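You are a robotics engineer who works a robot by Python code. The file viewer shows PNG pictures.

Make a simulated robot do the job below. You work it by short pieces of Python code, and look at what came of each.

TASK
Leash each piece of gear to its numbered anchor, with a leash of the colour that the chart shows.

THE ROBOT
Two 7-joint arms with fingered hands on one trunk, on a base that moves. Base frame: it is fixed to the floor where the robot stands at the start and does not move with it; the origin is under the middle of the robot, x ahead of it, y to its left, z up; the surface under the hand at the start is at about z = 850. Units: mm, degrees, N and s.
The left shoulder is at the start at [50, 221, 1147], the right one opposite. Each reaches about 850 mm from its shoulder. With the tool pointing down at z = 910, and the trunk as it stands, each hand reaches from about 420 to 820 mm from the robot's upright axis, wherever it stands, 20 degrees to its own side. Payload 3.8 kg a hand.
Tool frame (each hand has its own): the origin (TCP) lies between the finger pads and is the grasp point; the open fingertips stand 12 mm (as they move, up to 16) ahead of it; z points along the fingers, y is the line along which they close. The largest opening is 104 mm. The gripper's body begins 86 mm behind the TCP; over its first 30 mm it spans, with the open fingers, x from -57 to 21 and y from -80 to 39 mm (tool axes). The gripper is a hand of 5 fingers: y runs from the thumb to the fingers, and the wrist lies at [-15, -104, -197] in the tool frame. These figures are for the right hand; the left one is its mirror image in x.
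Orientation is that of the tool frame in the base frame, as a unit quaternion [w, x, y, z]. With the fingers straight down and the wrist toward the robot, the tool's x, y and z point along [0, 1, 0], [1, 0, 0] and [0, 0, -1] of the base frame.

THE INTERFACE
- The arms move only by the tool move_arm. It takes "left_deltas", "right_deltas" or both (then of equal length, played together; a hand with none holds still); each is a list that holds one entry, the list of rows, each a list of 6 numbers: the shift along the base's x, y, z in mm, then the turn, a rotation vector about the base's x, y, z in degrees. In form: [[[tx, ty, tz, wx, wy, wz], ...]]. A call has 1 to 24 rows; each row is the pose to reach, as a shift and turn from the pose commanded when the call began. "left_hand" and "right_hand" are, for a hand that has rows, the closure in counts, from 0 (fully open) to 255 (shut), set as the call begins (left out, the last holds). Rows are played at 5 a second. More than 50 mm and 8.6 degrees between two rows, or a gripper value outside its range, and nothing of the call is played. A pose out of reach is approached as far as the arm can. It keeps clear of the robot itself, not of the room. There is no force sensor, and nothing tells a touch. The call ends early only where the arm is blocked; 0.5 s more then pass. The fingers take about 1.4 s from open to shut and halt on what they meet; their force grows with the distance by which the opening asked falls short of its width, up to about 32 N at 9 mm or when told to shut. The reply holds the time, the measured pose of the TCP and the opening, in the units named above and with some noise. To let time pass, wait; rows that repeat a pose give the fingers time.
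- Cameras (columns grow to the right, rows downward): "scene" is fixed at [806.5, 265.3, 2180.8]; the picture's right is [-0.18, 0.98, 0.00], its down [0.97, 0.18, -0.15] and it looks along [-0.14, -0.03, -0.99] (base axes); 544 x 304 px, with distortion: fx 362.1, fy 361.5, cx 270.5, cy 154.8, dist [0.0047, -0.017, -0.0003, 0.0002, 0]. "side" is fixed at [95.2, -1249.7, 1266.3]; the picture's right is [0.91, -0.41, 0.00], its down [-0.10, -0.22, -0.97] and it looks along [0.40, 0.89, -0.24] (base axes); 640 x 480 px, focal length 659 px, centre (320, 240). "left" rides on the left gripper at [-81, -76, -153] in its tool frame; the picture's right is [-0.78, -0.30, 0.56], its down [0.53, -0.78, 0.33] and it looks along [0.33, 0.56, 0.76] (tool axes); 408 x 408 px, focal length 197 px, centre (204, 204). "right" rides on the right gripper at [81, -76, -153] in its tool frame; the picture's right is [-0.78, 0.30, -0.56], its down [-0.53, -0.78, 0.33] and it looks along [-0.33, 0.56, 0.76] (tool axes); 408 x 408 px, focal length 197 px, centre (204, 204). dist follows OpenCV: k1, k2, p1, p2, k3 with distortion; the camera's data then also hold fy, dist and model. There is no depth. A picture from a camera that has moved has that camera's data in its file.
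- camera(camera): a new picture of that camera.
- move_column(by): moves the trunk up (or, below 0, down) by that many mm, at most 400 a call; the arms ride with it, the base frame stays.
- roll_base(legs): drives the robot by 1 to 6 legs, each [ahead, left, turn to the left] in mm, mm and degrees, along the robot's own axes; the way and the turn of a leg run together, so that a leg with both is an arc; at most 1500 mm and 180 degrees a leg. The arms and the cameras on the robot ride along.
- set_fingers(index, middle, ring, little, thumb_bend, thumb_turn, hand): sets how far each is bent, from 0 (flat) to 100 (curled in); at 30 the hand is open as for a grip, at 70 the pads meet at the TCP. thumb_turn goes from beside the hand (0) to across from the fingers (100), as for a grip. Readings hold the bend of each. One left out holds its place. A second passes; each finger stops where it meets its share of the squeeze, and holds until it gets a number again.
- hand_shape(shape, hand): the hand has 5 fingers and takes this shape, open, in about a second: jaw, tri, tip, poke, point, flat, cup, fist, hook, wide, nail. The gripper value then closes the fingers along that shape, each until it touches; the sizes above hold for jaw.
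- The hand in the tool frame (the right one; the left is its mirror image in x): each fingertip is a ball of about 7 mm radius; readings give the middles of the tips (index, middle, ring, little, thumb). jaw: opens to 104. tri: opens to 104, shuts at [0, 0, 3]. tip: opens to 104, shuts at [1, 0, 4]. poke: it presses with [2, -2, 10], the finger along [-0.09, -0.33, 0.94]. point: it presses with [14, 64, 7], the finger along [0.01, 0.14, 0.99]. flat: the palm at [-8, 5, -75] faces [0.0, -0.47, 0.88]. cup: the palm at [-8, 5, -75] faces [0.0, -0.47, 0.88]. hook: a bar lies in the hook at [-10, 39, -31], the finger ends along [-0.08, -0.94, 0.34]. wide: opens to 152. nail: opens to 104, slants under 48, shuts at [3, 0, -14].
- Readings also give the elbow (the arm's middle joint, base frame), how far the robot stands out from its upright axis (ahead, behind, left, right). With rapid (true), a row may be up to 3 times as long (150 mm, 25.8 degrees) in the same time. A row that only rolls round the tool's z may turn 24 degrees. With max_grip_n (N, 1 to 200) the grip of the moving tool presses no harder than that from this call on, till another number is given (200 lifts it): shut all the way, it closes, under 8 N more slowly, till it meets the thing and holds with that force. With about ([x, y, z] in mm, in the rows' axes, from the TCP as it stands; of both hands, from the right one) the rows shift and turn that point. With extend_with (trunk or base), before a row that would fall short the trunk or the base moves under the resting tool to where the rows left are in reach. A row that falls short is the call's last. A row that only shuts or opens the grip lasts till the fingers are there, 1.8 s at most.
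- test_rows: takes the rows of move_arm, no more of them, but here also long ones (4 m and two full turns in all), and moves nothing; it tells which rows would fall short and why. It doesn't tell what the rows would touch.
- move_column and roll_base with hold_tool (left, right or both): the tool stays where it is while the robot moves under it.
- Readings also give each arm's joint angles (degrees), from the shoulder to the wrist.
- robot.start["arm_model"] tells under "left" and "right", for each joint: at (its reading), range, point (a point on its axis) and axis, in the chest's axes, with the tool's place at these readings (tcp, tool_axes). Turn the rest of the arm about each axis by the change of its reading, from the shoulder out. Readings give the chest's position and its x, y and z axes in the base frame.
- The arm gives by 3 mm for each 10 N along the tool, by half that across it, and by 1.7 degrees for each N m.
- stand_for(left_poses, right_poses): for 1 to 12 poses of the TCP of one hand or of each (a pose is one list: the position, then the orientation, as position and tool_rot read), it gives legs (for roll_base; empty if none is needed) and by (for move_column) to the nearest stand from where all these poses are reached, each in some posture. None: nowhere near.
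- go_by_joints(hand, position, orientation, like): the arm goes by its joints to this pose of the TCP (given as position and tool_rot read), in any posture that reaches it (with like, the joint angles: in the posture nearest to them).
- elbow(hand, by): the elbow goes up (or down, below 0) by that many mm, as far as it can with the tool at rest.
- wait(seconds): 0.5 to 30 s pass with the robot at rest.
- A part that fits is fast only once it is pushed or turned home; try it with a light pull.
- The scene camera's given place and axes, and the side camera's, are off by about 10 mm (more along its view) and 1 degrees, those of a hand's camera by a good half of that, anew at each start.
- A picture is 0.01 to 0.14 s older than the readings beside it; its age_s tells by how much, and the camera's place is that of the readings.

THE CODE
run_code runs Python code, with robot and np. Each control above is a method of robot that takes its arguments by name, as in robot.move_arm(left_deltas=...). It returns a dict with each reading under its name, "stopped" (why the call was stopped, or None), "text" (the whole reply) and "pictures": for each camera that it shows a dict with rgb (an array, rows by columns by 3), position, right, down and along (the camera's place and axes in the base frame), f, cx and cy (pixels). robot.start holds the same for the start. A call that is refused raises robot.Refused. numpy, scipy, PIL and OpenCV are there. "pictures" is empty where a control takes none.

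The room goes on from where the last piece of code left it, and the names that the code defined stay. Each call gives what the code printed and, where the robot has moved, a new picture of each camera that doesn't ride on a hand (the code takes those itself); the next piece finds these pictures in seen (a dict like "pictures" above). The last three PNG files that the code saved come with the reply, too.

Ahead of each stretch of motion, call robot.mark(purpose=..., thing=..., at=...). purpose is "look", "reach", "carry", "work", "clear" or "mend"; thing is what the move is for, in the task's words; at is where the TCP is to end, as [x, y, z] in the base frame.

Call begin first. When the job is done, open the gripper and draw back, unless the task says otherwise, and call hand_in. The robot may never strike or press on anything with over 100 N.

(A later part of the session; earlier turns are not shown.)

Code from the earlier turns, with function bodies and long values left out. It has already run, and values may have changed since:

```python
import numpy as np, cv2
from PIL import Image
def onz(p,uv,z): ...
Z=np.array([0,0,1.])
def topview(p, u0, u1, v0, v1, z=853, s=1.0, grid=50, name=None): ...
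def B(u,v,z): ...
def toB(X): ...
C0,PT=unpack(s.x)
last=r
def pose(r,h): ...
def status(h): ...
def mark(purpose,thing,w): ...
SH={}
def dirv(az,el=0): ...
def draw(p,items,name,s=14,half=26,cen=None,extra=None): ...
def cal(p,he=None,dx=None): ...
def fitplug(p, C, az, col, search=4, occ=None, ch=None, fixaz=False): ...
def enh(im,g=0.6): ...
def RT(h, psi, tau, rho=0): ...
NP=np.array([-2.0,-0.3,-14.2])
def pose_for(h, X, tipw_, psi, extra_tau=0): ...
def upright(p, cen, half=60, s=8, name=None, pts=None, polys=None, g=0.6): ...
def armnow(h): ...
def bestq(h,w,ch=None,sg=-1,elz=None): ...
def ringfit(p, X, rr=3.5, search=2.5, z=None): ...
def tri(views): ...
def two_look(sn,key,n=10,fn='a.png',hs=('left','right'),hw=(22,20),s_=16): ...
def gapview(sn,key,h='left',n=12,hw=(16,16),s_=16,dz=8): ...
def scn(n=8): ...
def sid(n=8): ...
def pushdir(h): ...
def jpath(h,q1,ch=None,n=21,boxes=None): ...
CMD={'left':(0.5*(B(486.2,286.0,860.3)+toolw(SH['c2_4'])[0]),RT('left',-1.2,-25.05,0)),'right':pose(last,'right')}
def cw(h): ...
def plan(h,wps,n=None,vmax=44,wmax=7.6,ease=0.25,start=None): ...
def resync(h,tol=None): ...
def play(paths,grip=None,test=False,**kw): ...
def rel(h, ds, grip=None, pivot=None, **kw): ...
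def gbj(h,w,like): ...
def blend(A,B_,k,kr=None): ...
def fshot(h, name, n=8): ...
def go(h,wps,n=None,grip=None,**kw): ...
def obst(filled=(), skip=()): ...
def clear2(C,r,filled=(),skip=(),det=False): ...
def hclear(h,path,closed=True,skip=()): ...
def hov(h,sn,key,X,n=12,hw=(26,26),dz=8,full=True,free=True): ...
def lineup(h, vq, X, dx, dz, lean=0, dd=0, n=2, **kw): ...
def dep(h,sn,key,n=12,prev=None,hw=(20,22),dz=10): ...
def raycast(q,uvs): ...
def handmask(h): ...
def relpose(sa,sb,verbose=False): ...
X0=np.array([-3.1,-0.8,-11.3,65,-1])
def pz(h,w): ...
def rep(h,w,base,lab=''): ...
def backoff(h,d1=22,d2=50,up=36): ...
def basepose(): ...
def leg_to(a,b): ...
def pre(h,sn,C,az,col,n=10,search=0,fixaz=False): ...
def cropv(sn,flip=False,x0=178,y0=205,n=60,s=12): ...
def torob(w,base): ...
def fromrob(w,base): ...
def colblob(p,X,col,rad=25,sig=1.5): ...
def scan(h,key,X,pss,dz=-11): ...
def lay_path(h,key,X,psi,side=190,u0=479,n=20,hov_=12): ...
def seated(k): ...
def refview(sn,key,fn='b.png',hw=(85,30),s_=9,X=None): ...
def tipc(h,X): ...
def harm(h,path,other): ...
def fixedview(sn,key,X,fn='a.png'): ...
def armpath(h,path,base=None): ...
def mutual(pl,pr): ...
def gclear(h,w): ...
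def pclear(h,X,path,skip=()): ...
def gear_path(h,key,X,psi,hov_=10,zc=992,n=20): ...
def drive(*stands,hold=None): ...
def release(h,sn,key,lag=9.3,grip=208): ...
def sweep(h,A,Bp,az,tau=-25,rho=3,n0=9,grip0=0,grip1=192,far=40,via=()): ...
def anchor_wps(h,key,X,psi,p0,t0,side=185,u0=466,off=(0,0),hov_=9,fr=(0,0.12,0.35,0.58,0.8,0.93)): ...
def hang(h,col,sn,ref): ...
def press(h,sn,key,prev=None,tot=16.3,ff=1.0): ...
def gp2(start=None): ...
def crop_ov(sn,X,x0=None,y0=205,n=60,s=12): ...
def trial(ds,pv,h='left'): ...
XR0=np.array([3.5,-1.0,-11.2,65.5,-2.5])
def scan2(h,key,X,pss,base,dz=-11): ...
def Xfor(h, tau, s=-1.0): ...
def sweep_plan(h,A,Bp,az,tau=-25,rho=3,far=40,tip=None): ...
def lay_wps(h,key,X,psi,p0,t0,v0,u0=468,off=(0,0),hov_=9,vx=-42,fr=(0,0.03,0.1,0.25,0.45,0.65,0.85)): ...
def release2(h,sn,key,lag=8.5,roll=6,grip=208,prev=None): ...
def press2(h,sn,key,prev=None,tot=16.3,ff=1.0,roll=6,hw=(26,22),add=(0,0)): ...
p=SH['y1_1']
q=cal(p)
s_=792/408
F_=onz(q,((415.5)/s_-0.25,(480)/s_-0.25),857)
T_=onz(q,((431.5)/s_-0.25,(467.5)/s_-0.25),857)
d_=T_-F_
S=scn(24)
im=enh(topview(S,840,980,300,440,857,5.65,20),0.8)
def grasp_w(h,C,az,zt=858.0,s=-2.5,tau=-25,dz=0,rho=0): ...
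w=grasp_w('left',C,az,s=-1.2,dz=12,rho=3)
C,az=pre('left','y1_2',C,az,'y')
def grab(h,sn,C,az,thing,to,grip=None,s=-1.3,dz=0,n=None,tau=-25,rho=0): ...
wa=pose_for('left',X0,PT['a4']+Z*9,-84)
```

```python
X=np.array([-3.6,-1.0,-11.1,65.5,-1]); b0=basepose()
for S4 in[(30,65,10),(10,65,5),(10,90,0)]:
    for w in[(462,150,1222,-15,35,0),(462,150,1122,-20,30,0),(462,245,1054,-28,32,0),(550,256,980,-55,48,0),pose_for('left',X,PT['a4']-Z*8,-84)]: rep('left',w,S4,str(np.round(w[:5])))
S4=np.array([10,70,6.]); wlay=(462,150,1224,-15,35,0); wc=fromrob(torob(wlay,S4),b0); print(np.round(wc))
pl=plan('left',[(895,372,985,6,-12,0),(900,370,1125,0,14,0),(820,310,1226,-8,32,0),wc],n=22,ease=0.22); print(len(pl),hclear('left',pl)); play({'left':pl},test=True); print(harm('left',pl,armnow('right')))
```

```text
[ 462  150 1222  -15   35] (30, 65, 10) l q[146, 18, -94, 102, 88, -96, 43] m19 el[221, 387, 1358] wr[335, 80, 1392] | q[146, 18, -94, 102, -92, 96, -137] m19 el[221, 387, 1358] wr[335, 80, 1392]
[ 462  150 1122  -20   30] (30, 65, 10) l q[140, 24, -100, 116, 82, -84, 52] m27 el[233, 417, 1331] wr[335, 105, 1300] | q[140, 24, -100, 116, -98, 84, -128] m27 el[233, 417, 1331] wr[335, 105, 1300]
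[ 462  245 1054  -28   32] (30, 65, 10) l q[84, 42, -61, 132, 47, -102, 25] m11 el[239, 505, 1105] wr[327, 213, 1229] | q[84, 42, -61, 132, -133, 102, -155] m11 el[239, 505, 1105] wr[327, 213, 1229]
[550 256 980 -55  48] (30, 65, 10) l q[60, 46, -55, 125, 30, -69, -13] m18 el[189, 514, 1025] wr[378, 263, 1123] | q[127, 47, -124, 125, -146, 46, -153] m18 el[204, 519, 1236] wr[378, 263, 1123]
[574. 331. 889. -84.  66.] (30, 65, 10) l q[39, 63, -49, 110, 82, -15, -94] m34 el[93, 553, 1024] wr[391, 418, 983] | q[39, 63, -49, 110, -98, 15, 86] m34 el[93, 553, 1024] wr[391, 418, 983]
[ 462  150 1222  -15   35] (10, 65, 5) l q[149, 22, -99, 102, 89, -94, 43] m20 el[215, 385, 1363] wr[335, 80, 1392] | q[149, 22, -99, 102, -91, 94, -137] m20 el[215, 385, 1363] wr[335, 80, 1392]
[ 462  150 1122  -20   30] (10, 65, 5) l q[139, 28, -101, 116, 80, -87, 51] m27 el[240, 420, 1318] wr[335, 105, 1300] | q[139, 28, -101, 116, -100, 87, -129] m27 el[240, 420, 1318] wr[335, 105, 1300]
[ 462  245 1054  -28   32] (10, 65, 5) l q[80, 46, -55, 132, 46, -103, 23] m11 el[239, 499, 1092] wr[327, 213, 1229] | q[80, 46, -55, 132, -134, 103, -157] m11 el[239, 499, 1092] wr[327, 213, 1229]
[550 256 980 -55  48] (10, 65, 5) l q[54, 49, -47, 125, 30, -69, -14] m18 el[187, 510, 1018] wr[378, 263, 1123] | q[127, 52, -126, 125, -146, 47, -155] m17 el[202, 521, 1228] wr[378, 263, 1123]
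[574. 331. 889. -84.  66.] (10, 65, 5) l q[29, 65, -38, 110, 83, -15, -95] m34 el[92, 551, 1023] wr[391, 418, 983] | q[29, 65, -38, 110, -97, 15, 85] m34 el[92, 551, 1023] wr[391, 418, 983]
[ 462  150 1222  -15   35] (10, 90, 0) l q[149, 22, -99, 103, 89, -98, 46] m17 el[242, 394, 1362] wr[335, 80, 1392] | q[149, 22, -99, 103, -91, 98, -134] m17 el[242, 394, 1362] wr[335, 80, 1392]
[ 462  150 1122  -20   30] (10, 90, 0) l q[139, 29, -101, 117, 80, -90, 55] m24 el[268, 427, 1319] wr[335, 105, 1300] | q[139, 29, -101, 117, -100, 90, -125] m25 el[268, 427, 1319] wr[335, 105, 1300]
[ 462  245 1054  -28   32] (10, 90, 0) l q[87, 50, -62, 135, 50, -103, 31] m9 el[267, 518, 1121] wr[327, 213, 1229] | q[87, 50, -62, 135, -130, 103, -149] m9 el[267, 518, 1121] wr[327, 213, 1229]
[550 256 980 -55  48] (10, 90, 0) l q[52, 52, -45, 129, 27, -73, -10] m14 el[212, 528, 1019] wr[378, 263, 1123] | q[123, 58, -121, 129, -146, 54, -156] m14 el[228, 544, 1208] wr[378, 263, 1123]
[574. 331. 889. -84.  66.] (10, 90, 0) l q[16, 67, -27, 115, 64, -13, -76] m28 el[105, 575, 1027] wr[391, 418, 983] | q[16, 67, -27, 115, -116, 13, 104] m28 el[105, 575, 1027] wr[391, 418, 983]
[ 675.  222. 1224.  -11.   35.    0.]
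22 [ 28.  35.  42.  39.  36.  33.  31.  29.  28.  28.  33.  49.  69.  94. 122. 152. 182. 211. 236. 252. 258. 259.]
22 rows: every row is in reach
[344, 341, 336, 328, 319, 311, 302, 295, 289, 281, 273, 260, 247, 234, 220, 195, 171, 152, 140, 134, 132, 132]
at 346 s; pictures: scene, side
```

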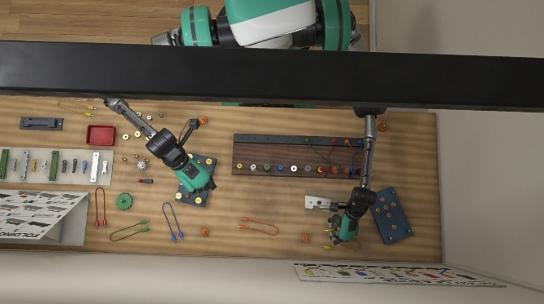

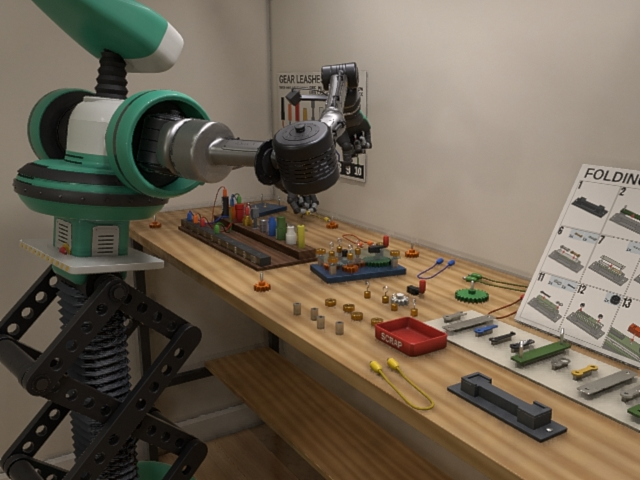

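```python
S4=np.array([-20,70,6.]); wlay=(462,150,1224,-18,34,0); wc=fromrob(torob(wlay,S4),b0); print(np.round(wc))
pl=plan('left',[(895,372,985,6,-12,0),(900,370,1125,0,14,0),(830,315,1226,-8,32,0),wc],n=21,ease=0.22)
assert play({'left':pl},test=True); print(min(harm('left',pl,armnow('right'))))
play({'left':pl}); status('left')
drive(S4); status('left')
off=hang('left','y','y1_4','y1_3')
Sd=sid(4); upright(Sd,CMD['left'][0]-Z*160,(220,240),1.6,'b.png',g=0.7);
```

```text
[ 705.  224. 1224.  -14.   34.    0.]
21 rows: every row is in reach
138
left t 350.5 pos [ 705.5  222.1 1224.9] psi,tau,roll [-13.4  34.3   0.3] w 5.8 tips [-3.4, 8.9, -13.9] [-2.5, -13.1, -16.0] el [ 491.  442. 1270.] q [ 121.   17.  -72.   96.   64. -112.   33.]
legs [[-253.0, -4.0, -4.0]] base [-15.6  76.    5.9] stands out [525.0, 380.0, 354.0, 574.0]
left t 352.8 pos [ 457.7  152.  1225.7] psi,tau,roll [-17.9  34.3  -0. ] w 5.7 tips [-3.4, 8.9, -13.9] [-1.9, -12.8, -15.2] el [ 257.  388. 1271.] q [ 121.   17.  -72.   96.   64. -111.   32.]
y1_4 read-cmd [ 0.  -0.1 -0.8]
hangs at [440. 154. 990.] from TCP [ -18.    2. -236.] [array([ 3.56, -0.94]), array([4.82, 4.6 ])]
at 356 s; pictures: scene, side, a.png, b.png
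```

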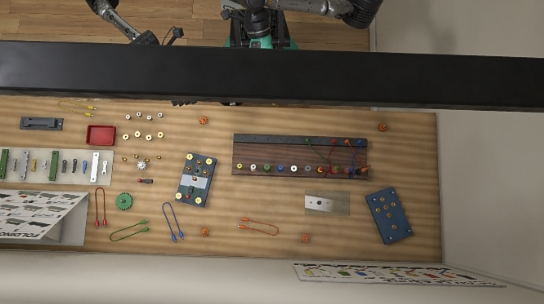

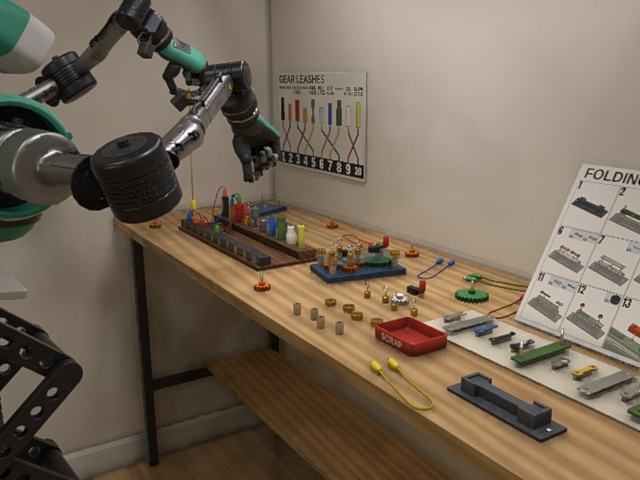

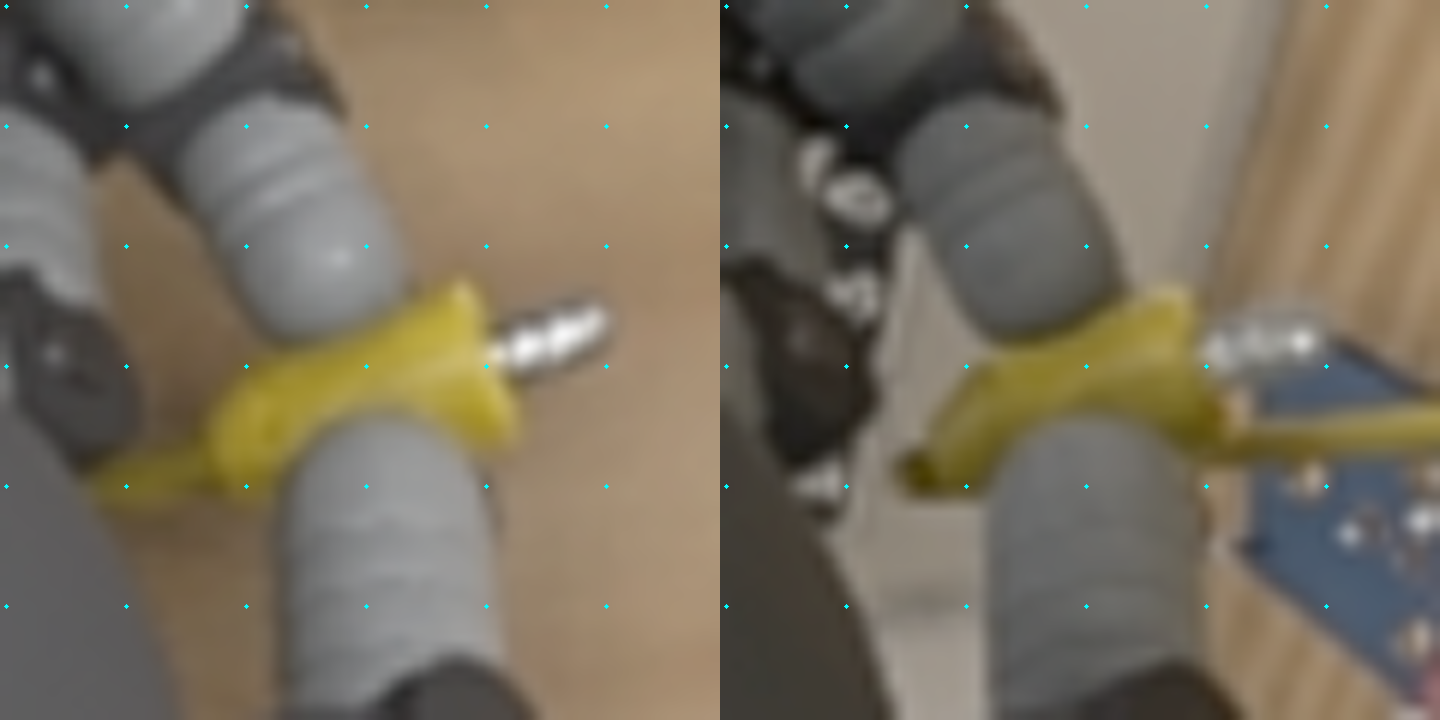

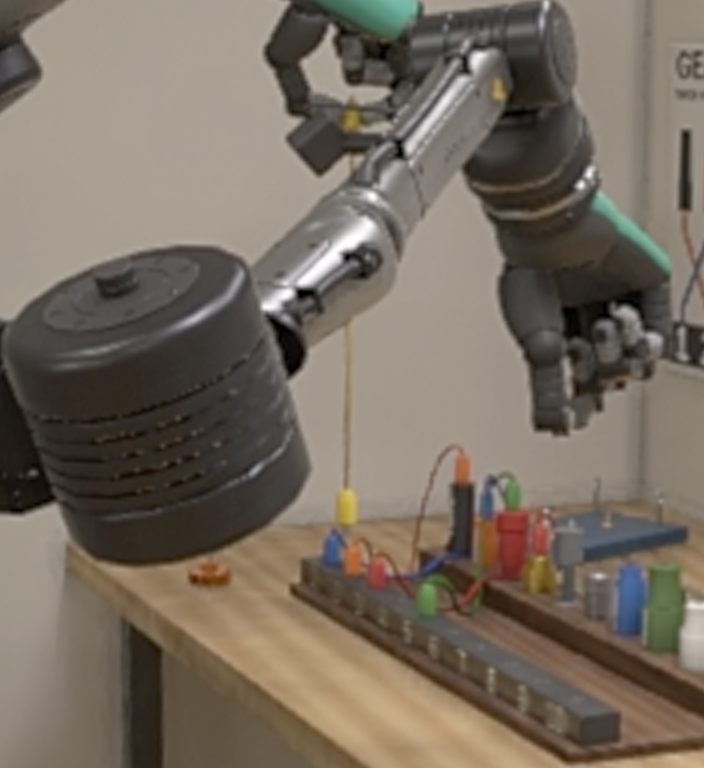

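```python
def lay2(h,key,X,psi,p0,t0,v0,u0=468,off=(0,0),hov_=9,vx=-75,fr=(0,0,0.03,0.12,0.3,0.55,0.85),zx=0):
    wh=pose_for(h,X,PT[key]+Z*hov_,psi); va=toB(PT[key])[1]; ou,ov=off
    mix=lambda f:(p0+f*(psi-p0),t0+f*(wh[4]-t0),f*wh[5])
    return [(u0-ou,v0-ov,1128)+mix(fr[0]),(u0-ou,v0+7-ov,1104)+mix(fr[1]),(u0-ou,v0+46-ov,1085)+mix(fr[2]),(u0+2-ou*0.7,v0+88-ov,1054)+mix(fr[3]),(u0+30,0.5*(v0+88+va+vx)+4,1012)+mix(fr[4]),(552,va+vx,978+zx)+mix(fr[5]),(592,va+vx+16,958+zx)+mix(fr[6]),(594,va-22,944+zx*0.5)+mix(1),(wh[0]+6,wh[1]-2,wh[2]+20)+mix(1),wh],wh
wps,wh=lay2('left','a4',X,-84,-18,34,155,off=(0,8),vx=-78,zx=4); print(np.round(wps))
pl=plan('left',wps,n=24,ease=0.15,vmax=46,wmax=8); print(len(pl),hclear('left',pl),pclear('left',X,pl)); play({'left':pl},test=True); print(harm('left',pl,armnow('right')))
print([round(np.linalg.norm(P_+Z*15-B(468,188,857))) for P_,R_ in pl])
```

```text
[[ 468.  147. 1128.  -18.   34.   -0.]
 [ 468.  154. 1104.  -18.   34.   -0.]
 [ 468.  193. 1085.  -20.   35.   -0.]
 [ 470.  235. 1054.  -26.   38.   -0.]
 [ 498.  252. 1012.  -38.   43.   -0.]
 [ 552.  253.  982.  -54.   51.   -1.]
 [ 592.  269.  962.  -74.   61.   -1.]
 [ 594.  309.  946.  -84.   66.   -1.]
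 [ 580.  329.  926.  -84.   66.   -1.]
 [ 574.  331.  906.  -84.   66.   -1.]]
24 [344. 333. 310. 283. 257. 231. 217. 192. 167. 144. 123. 107.  92.  79.  65.  55.  49.  44.  40.  35.  22.   5.   3.   2.] [346, 335, 310, 280, 249, 224, 214, 190, 165, 141, 119, 101, 84, 70, 59, 50, 44, 37, 30, 26, 35, 21, 10, 8]
24 rows: every row is in reach
[136, 128, 117, 107, 105, 124, 158, 194, 231, 255, 261, 263, 267, 272, 278, 286, 296, 308, 324, 349, 380, 395, 399, 400]
[383, 372, 348, 317, 285, 257, 244, 229, 212, 197, 185, 178, 175, 175, 177, 181, 187, 190, 192, 198, 203, 196, 190, 190]
at 356 s; pictures: scene, side
```

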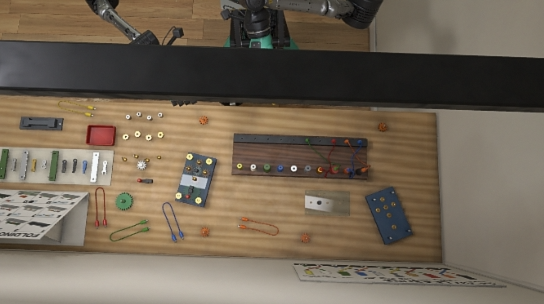

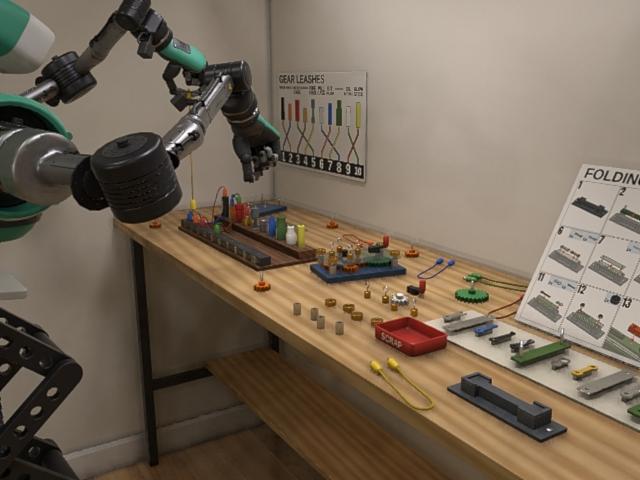

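```python
mark('carry','yellow leash, first plug to anchor 4',wh)
play({'left':pl}); status('left')
vq=hov('left','y1_5','a4',X,dz=14,full=False); refview('y1_5','a4',hw=(100,36),s_=8,X=X)
S=scn(12); Image.fromarray(enh(topview(S,420,720,90,470,860,2.6,50),0.8)).save('c.png')
```

```text
left t 361.3 pos [575.2 331.1 905. ] psi,tau,roll [-83.9  65.3  -0.9] w 4.6 tips [-4.0, 7.6, -13.4] [-2.8, -12.3, -15.2] el [ 122.  568. 1112.] q [ 84.  66. -98. 104.  10.  -0.  -5.]
y1_5 read-cmd [ 0.4  0.4 -1.4]
tip-hole [0.07 0.11 8.6 ] w 4.6 [-4.0, 7.6, -13.4] [-2.8, -12.3, -15.2]
at 361 s; pictures: scene, side, a.png, b.png, c.png
```

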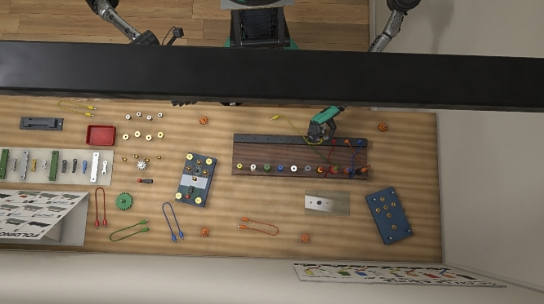

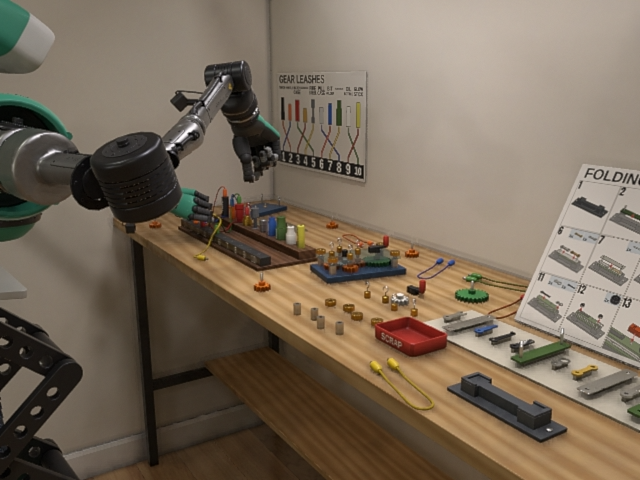

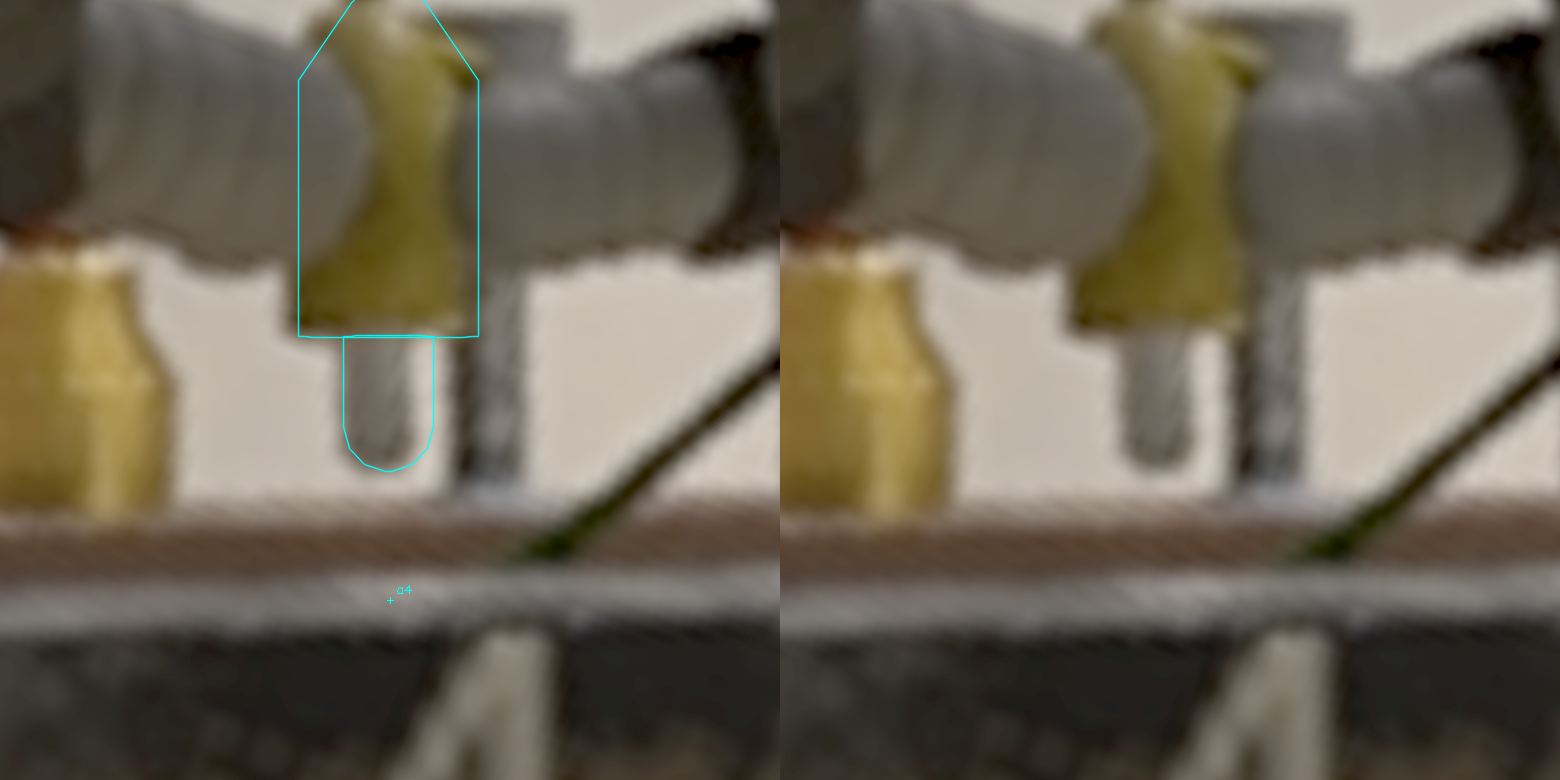

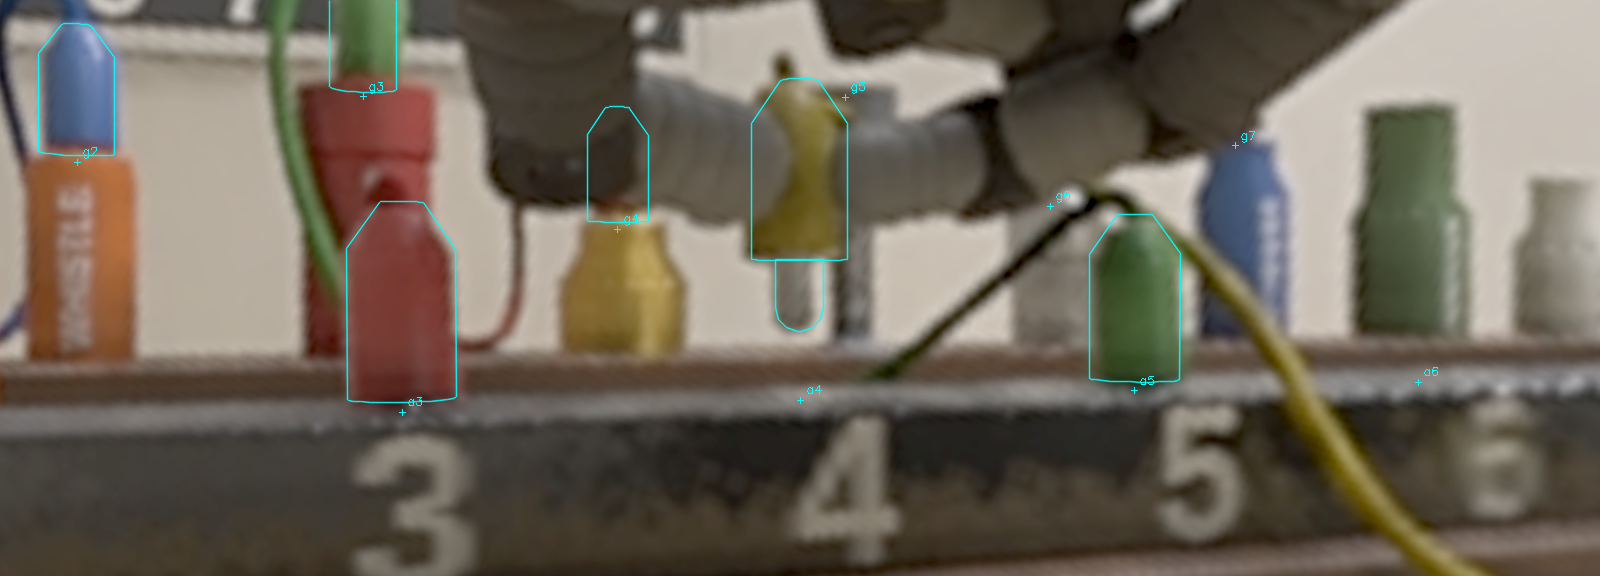

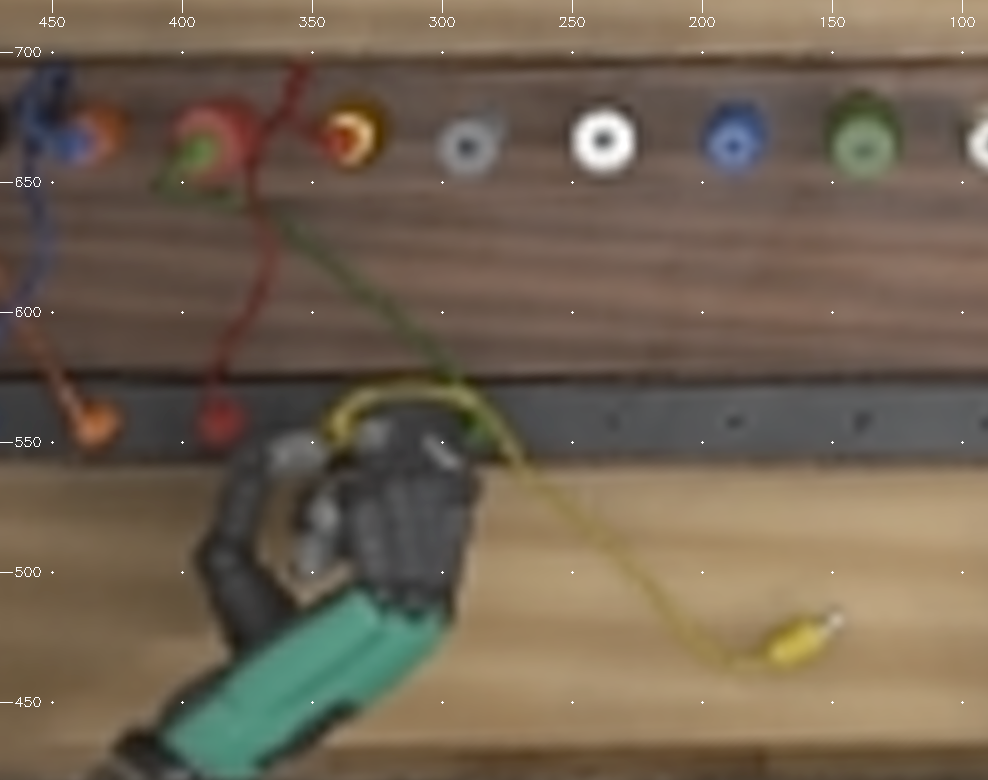

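```python
mark('work','yellow leash, plug into anchor 4',pose_for('left',X,PT['a4']-Z*8,-84))
lineup('left',vq,X,1.4,-10.9,0,-1.2,n=3,grip=255,max_grip_n=8)
im=dep('left','y1_6','a4',hw=(26,22)); refview('y1_6','a4',hw=(100,36),s_=8);
```

```text
y1_6 lag(read-cmd) [ 1.8 -0.8  0.5] w 4.7 [-4.0, 7.6, -13.4] [-2.2, -13.1, -14.6]
at 362 s; pictures: scene, side, a.png, b.png
```

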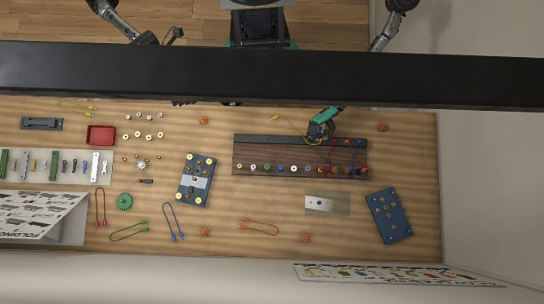

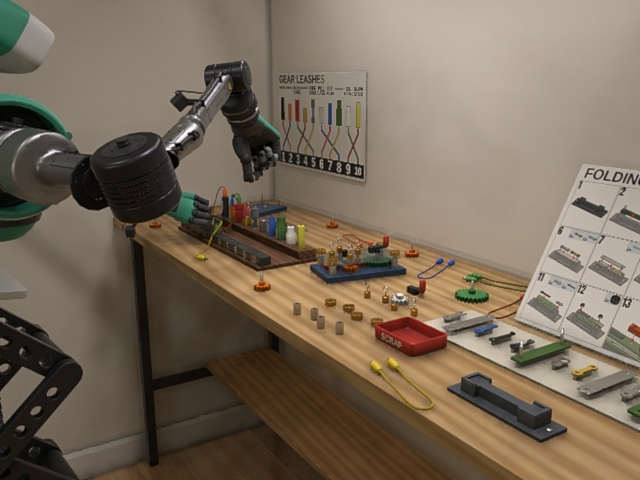

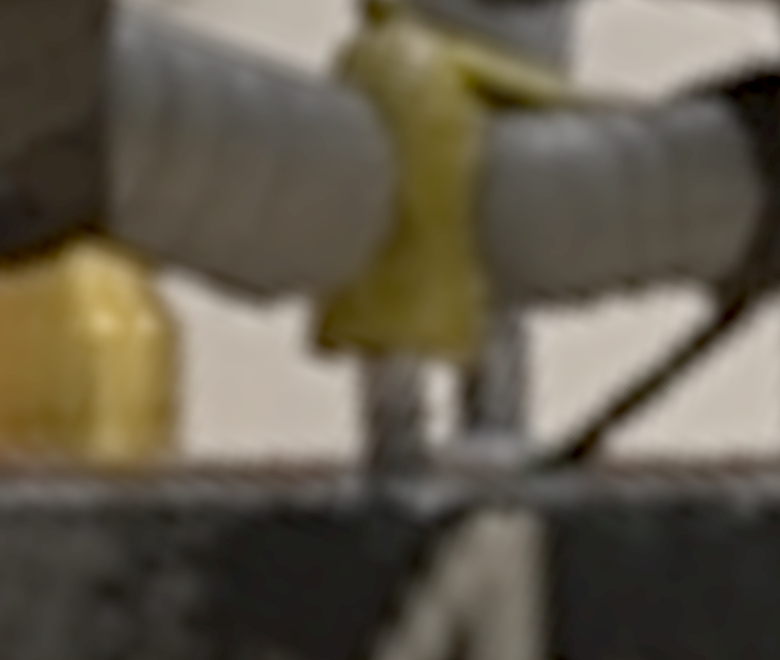

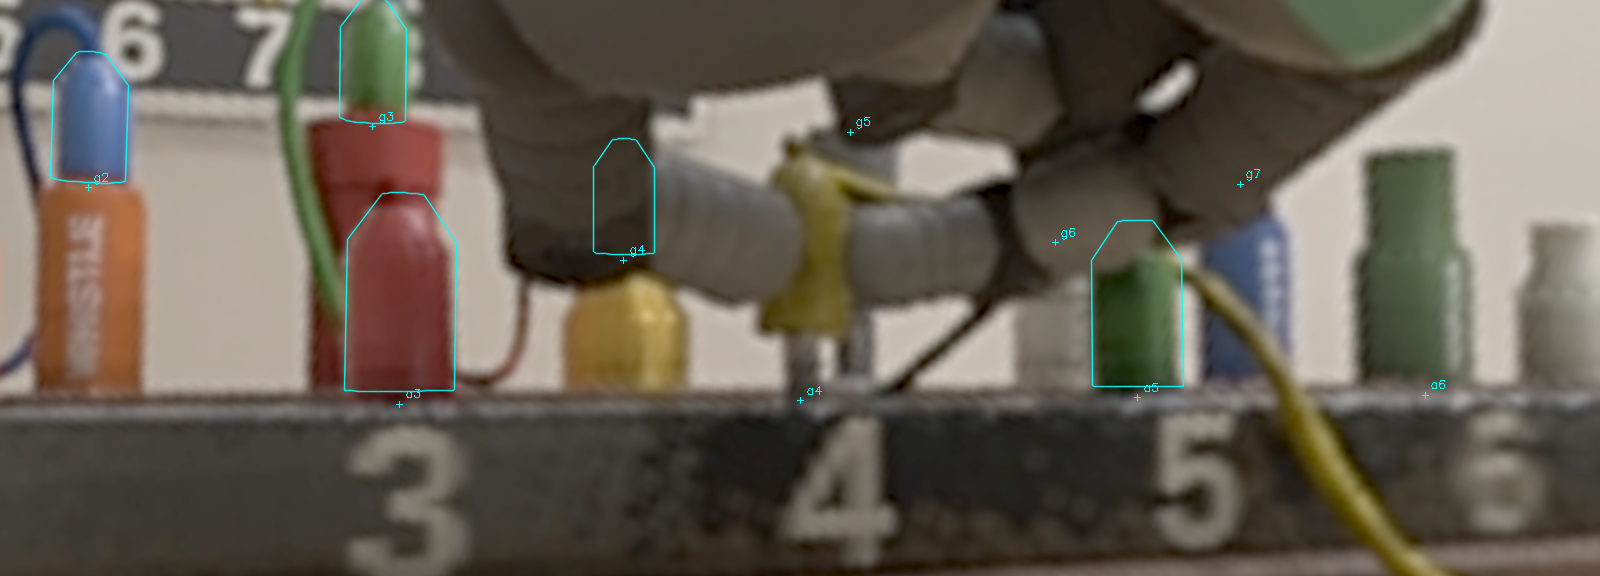

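```python
im=press2('left','y1_7','a4',prev=im,tot=16,ff=0.9,roll=3); refview('y1_7','a4',hw=(100,36),s_=8);
```

```text
y1_7 lag(read-cmd) [-0.   0.4  4.2] w 3.4 [-4.0, 7.6, -13.4] [0.2, -11.1, -15.5]
camera below top 13.4 roll -3.9
at 364 s; pictures: scene, side, a.png, b.png
```

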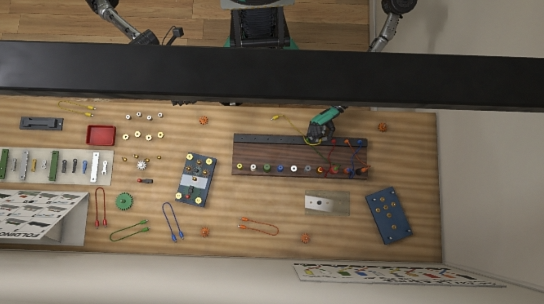

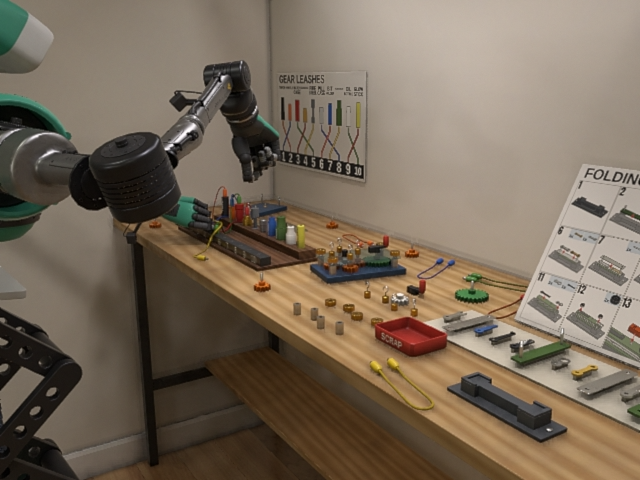

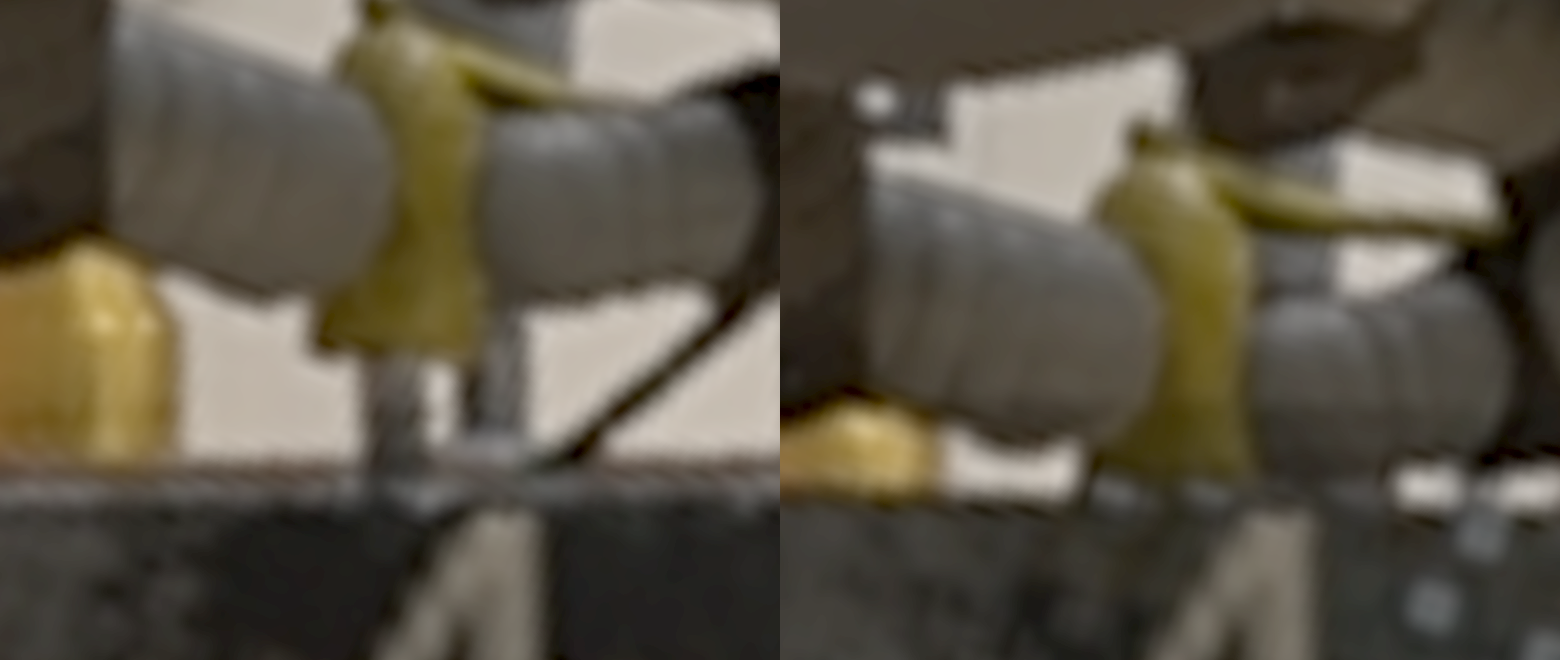

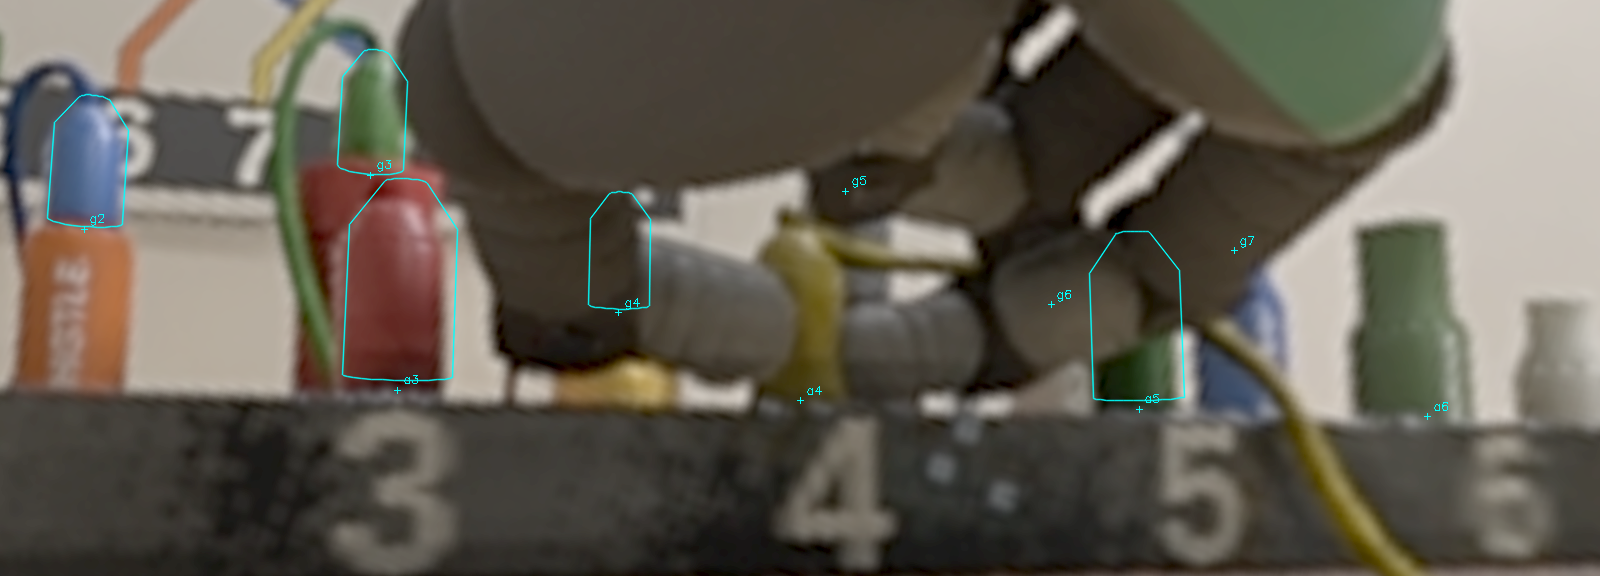

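```python
d=pushdir('left'); rel('left',[tuple(d*[0.6,0.6,1.2]),tuple(d*[1,1,2.4])]); im=dep('left','y1_8','a4',hw=(26,22),prev=im); im1=Image.open('a.png').copy()
mark('clear','yellow leash, plug in anchor 4',(520,335,935))
im=release2('left','y1_9','a4',lag=9.3,roll=3,grip=224,prev=im); im1.save('b.png'); refview('y1_9','a4','c.png',hw=(100,36),s_=8);
```

```text
y1_8 lag(read-cmd) [-0.3  0.3  7.2] w 3.4 [-4.0, 7.6, -13.4] [0.2, -11.1, -15.5]
y1_9 lag(read-cmd) [ 1.3 -1.4 -1.4] w 13.8 [-2.9, 14.5, -13.6] [-2.3, -15.1, -15.3]
at 368 s; pictures: scene, side, a.png, b.png, c.png
```

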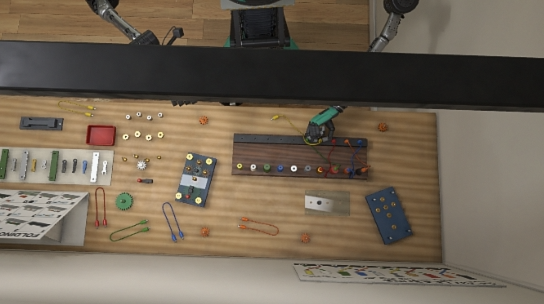

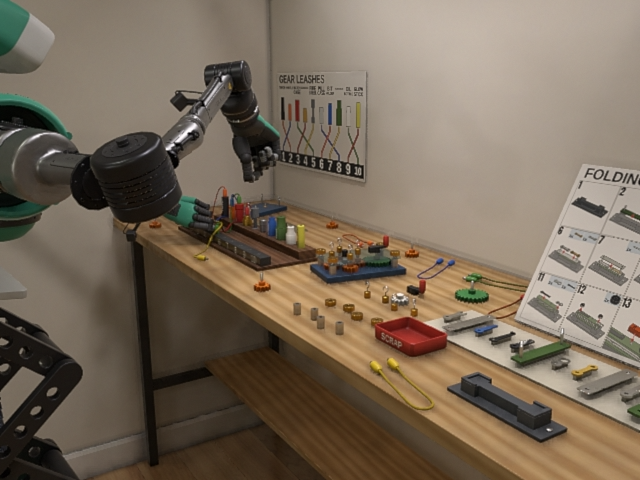

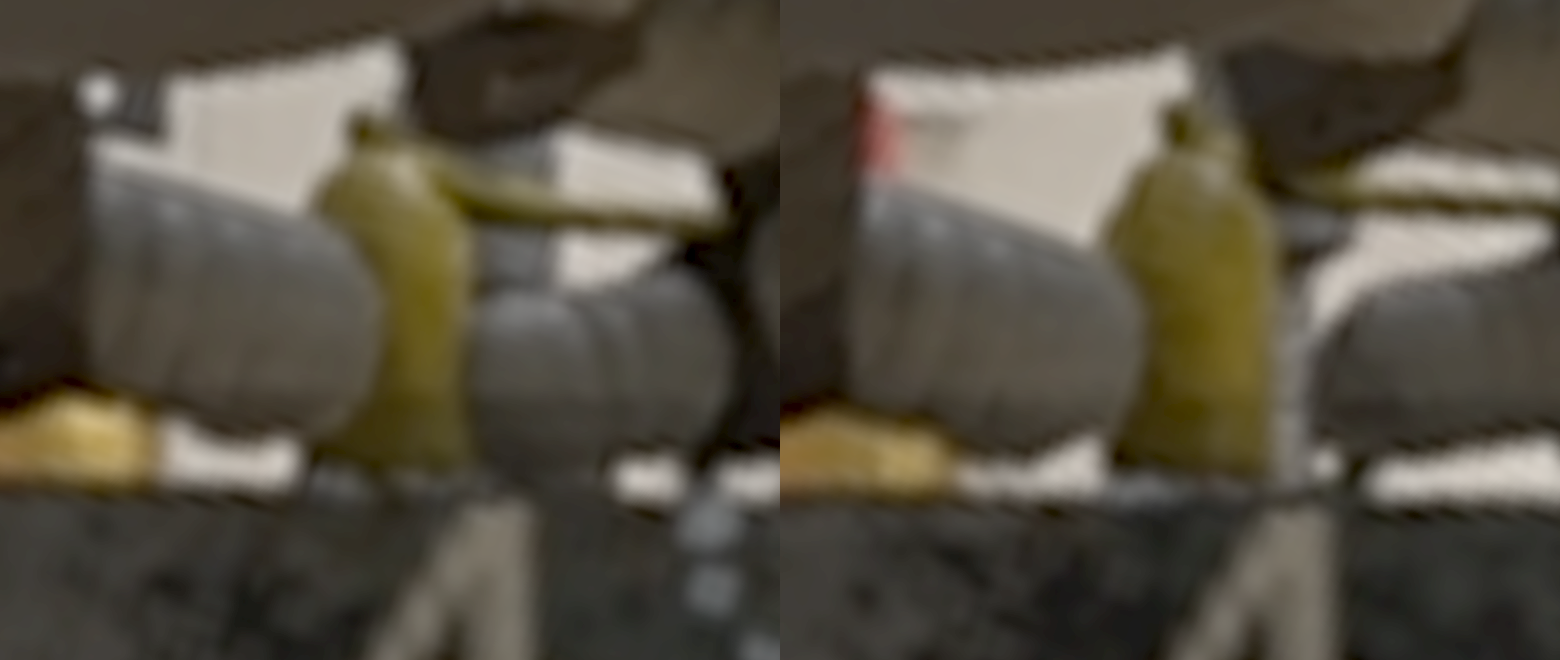

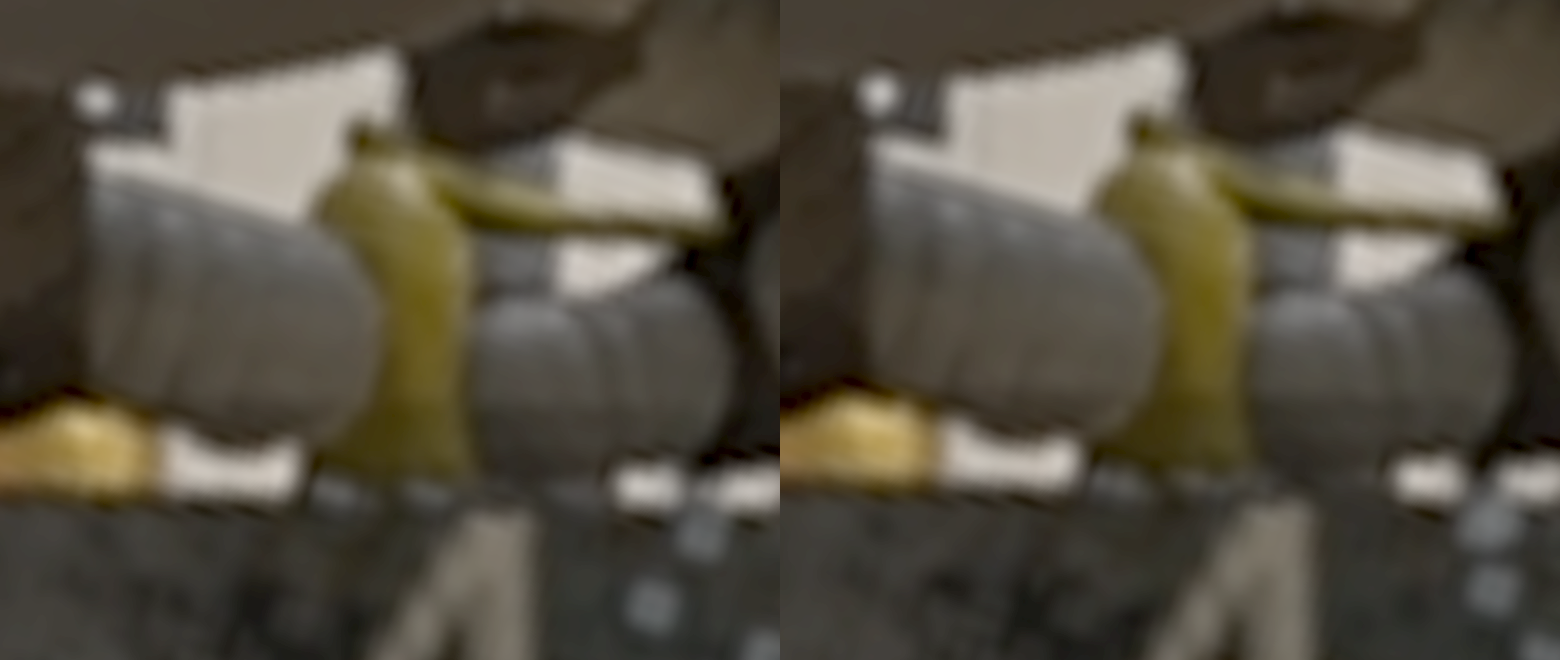

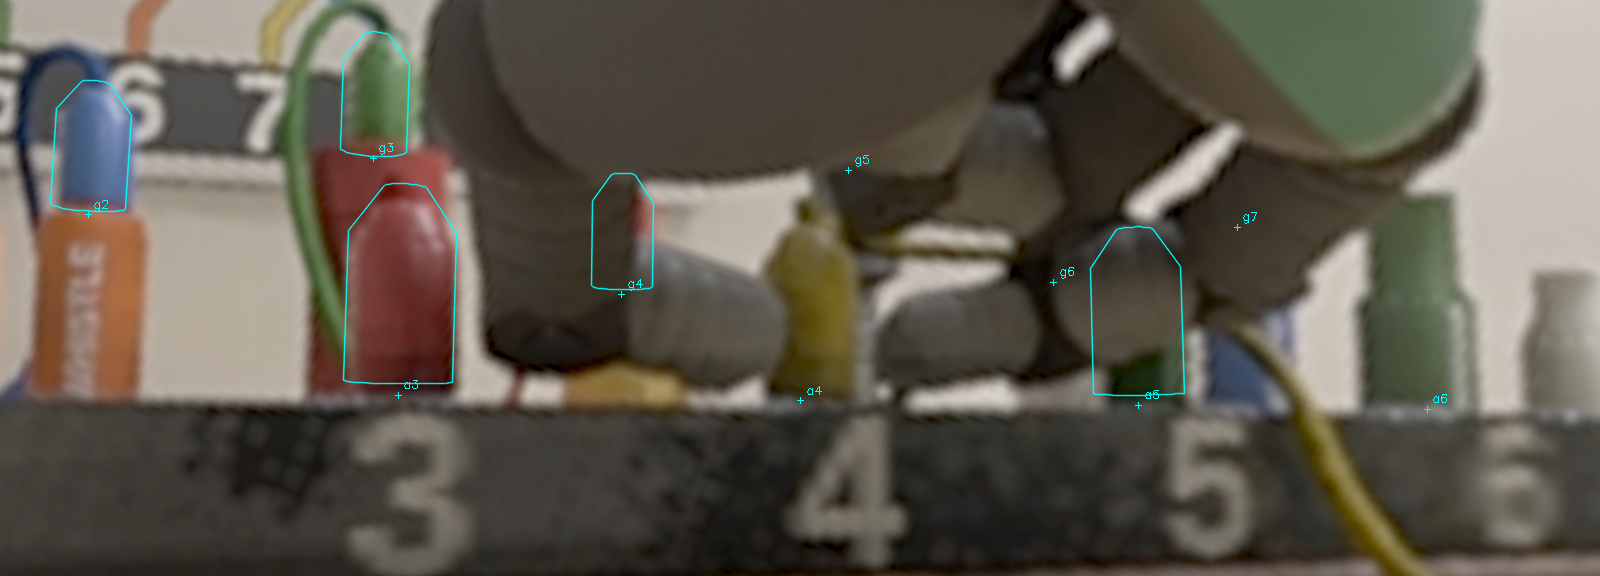

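```python
S=scn(12); C,az,e=fitplug(S,B(472,164,857),-60,'y',search=3); print(toB(C).round(1),az,e)
wp=grasp_w('left',C,az,s=-1.2,dz=16); print(np.round(wp),gclear('left',grasp_w('left',C,az,s=-1.2))); rep('left',wp,tuple(basepose()))
bo=backoff('left',d1=24,d2=50,up=32)
pl=plan('left',bo+[(505,255,975,-40,25,0),(wp[0],wp[1]+14,wp[2]+52,wp[3]-8,-18,0),wp],ease=0.18,n=23,wmax=8.2); print(len(pl),hclear('left',pl)); ok=play({'left':pl},test=True); print(min(harm('left',pl,armnow('right'))))
```

```text
[474.1 164.3 857. ] -58.70706352722052 0.026502104297727088
[476. 162. 860.  31. -25.   0.] (np.float64(28.7), 26, [509.0, 198.0, 883.0])
 (np.float64(-15.183306088054024), np.float64(76.10917957931527), np.float64(5.9)) l q[71, 41, -83, 120, 24, -79, 115] m23 el[207, 493, 1040] wr[336, 191, 1033] | q[111, 34, -123, 120, -143, 64, -38] m20 el[250, 468, 1188] wr[336, 191, 1033]
24 [ -2.   5.  24.  50.  64.  69.  72.  76.  80.  84.  89.  93.  97.  99. 100.  96.  90.  83.  76.  67.  53.  27.  16.  14.]
24 rows: every row is in reach
197
at 368 s; pictures: scene, side
```

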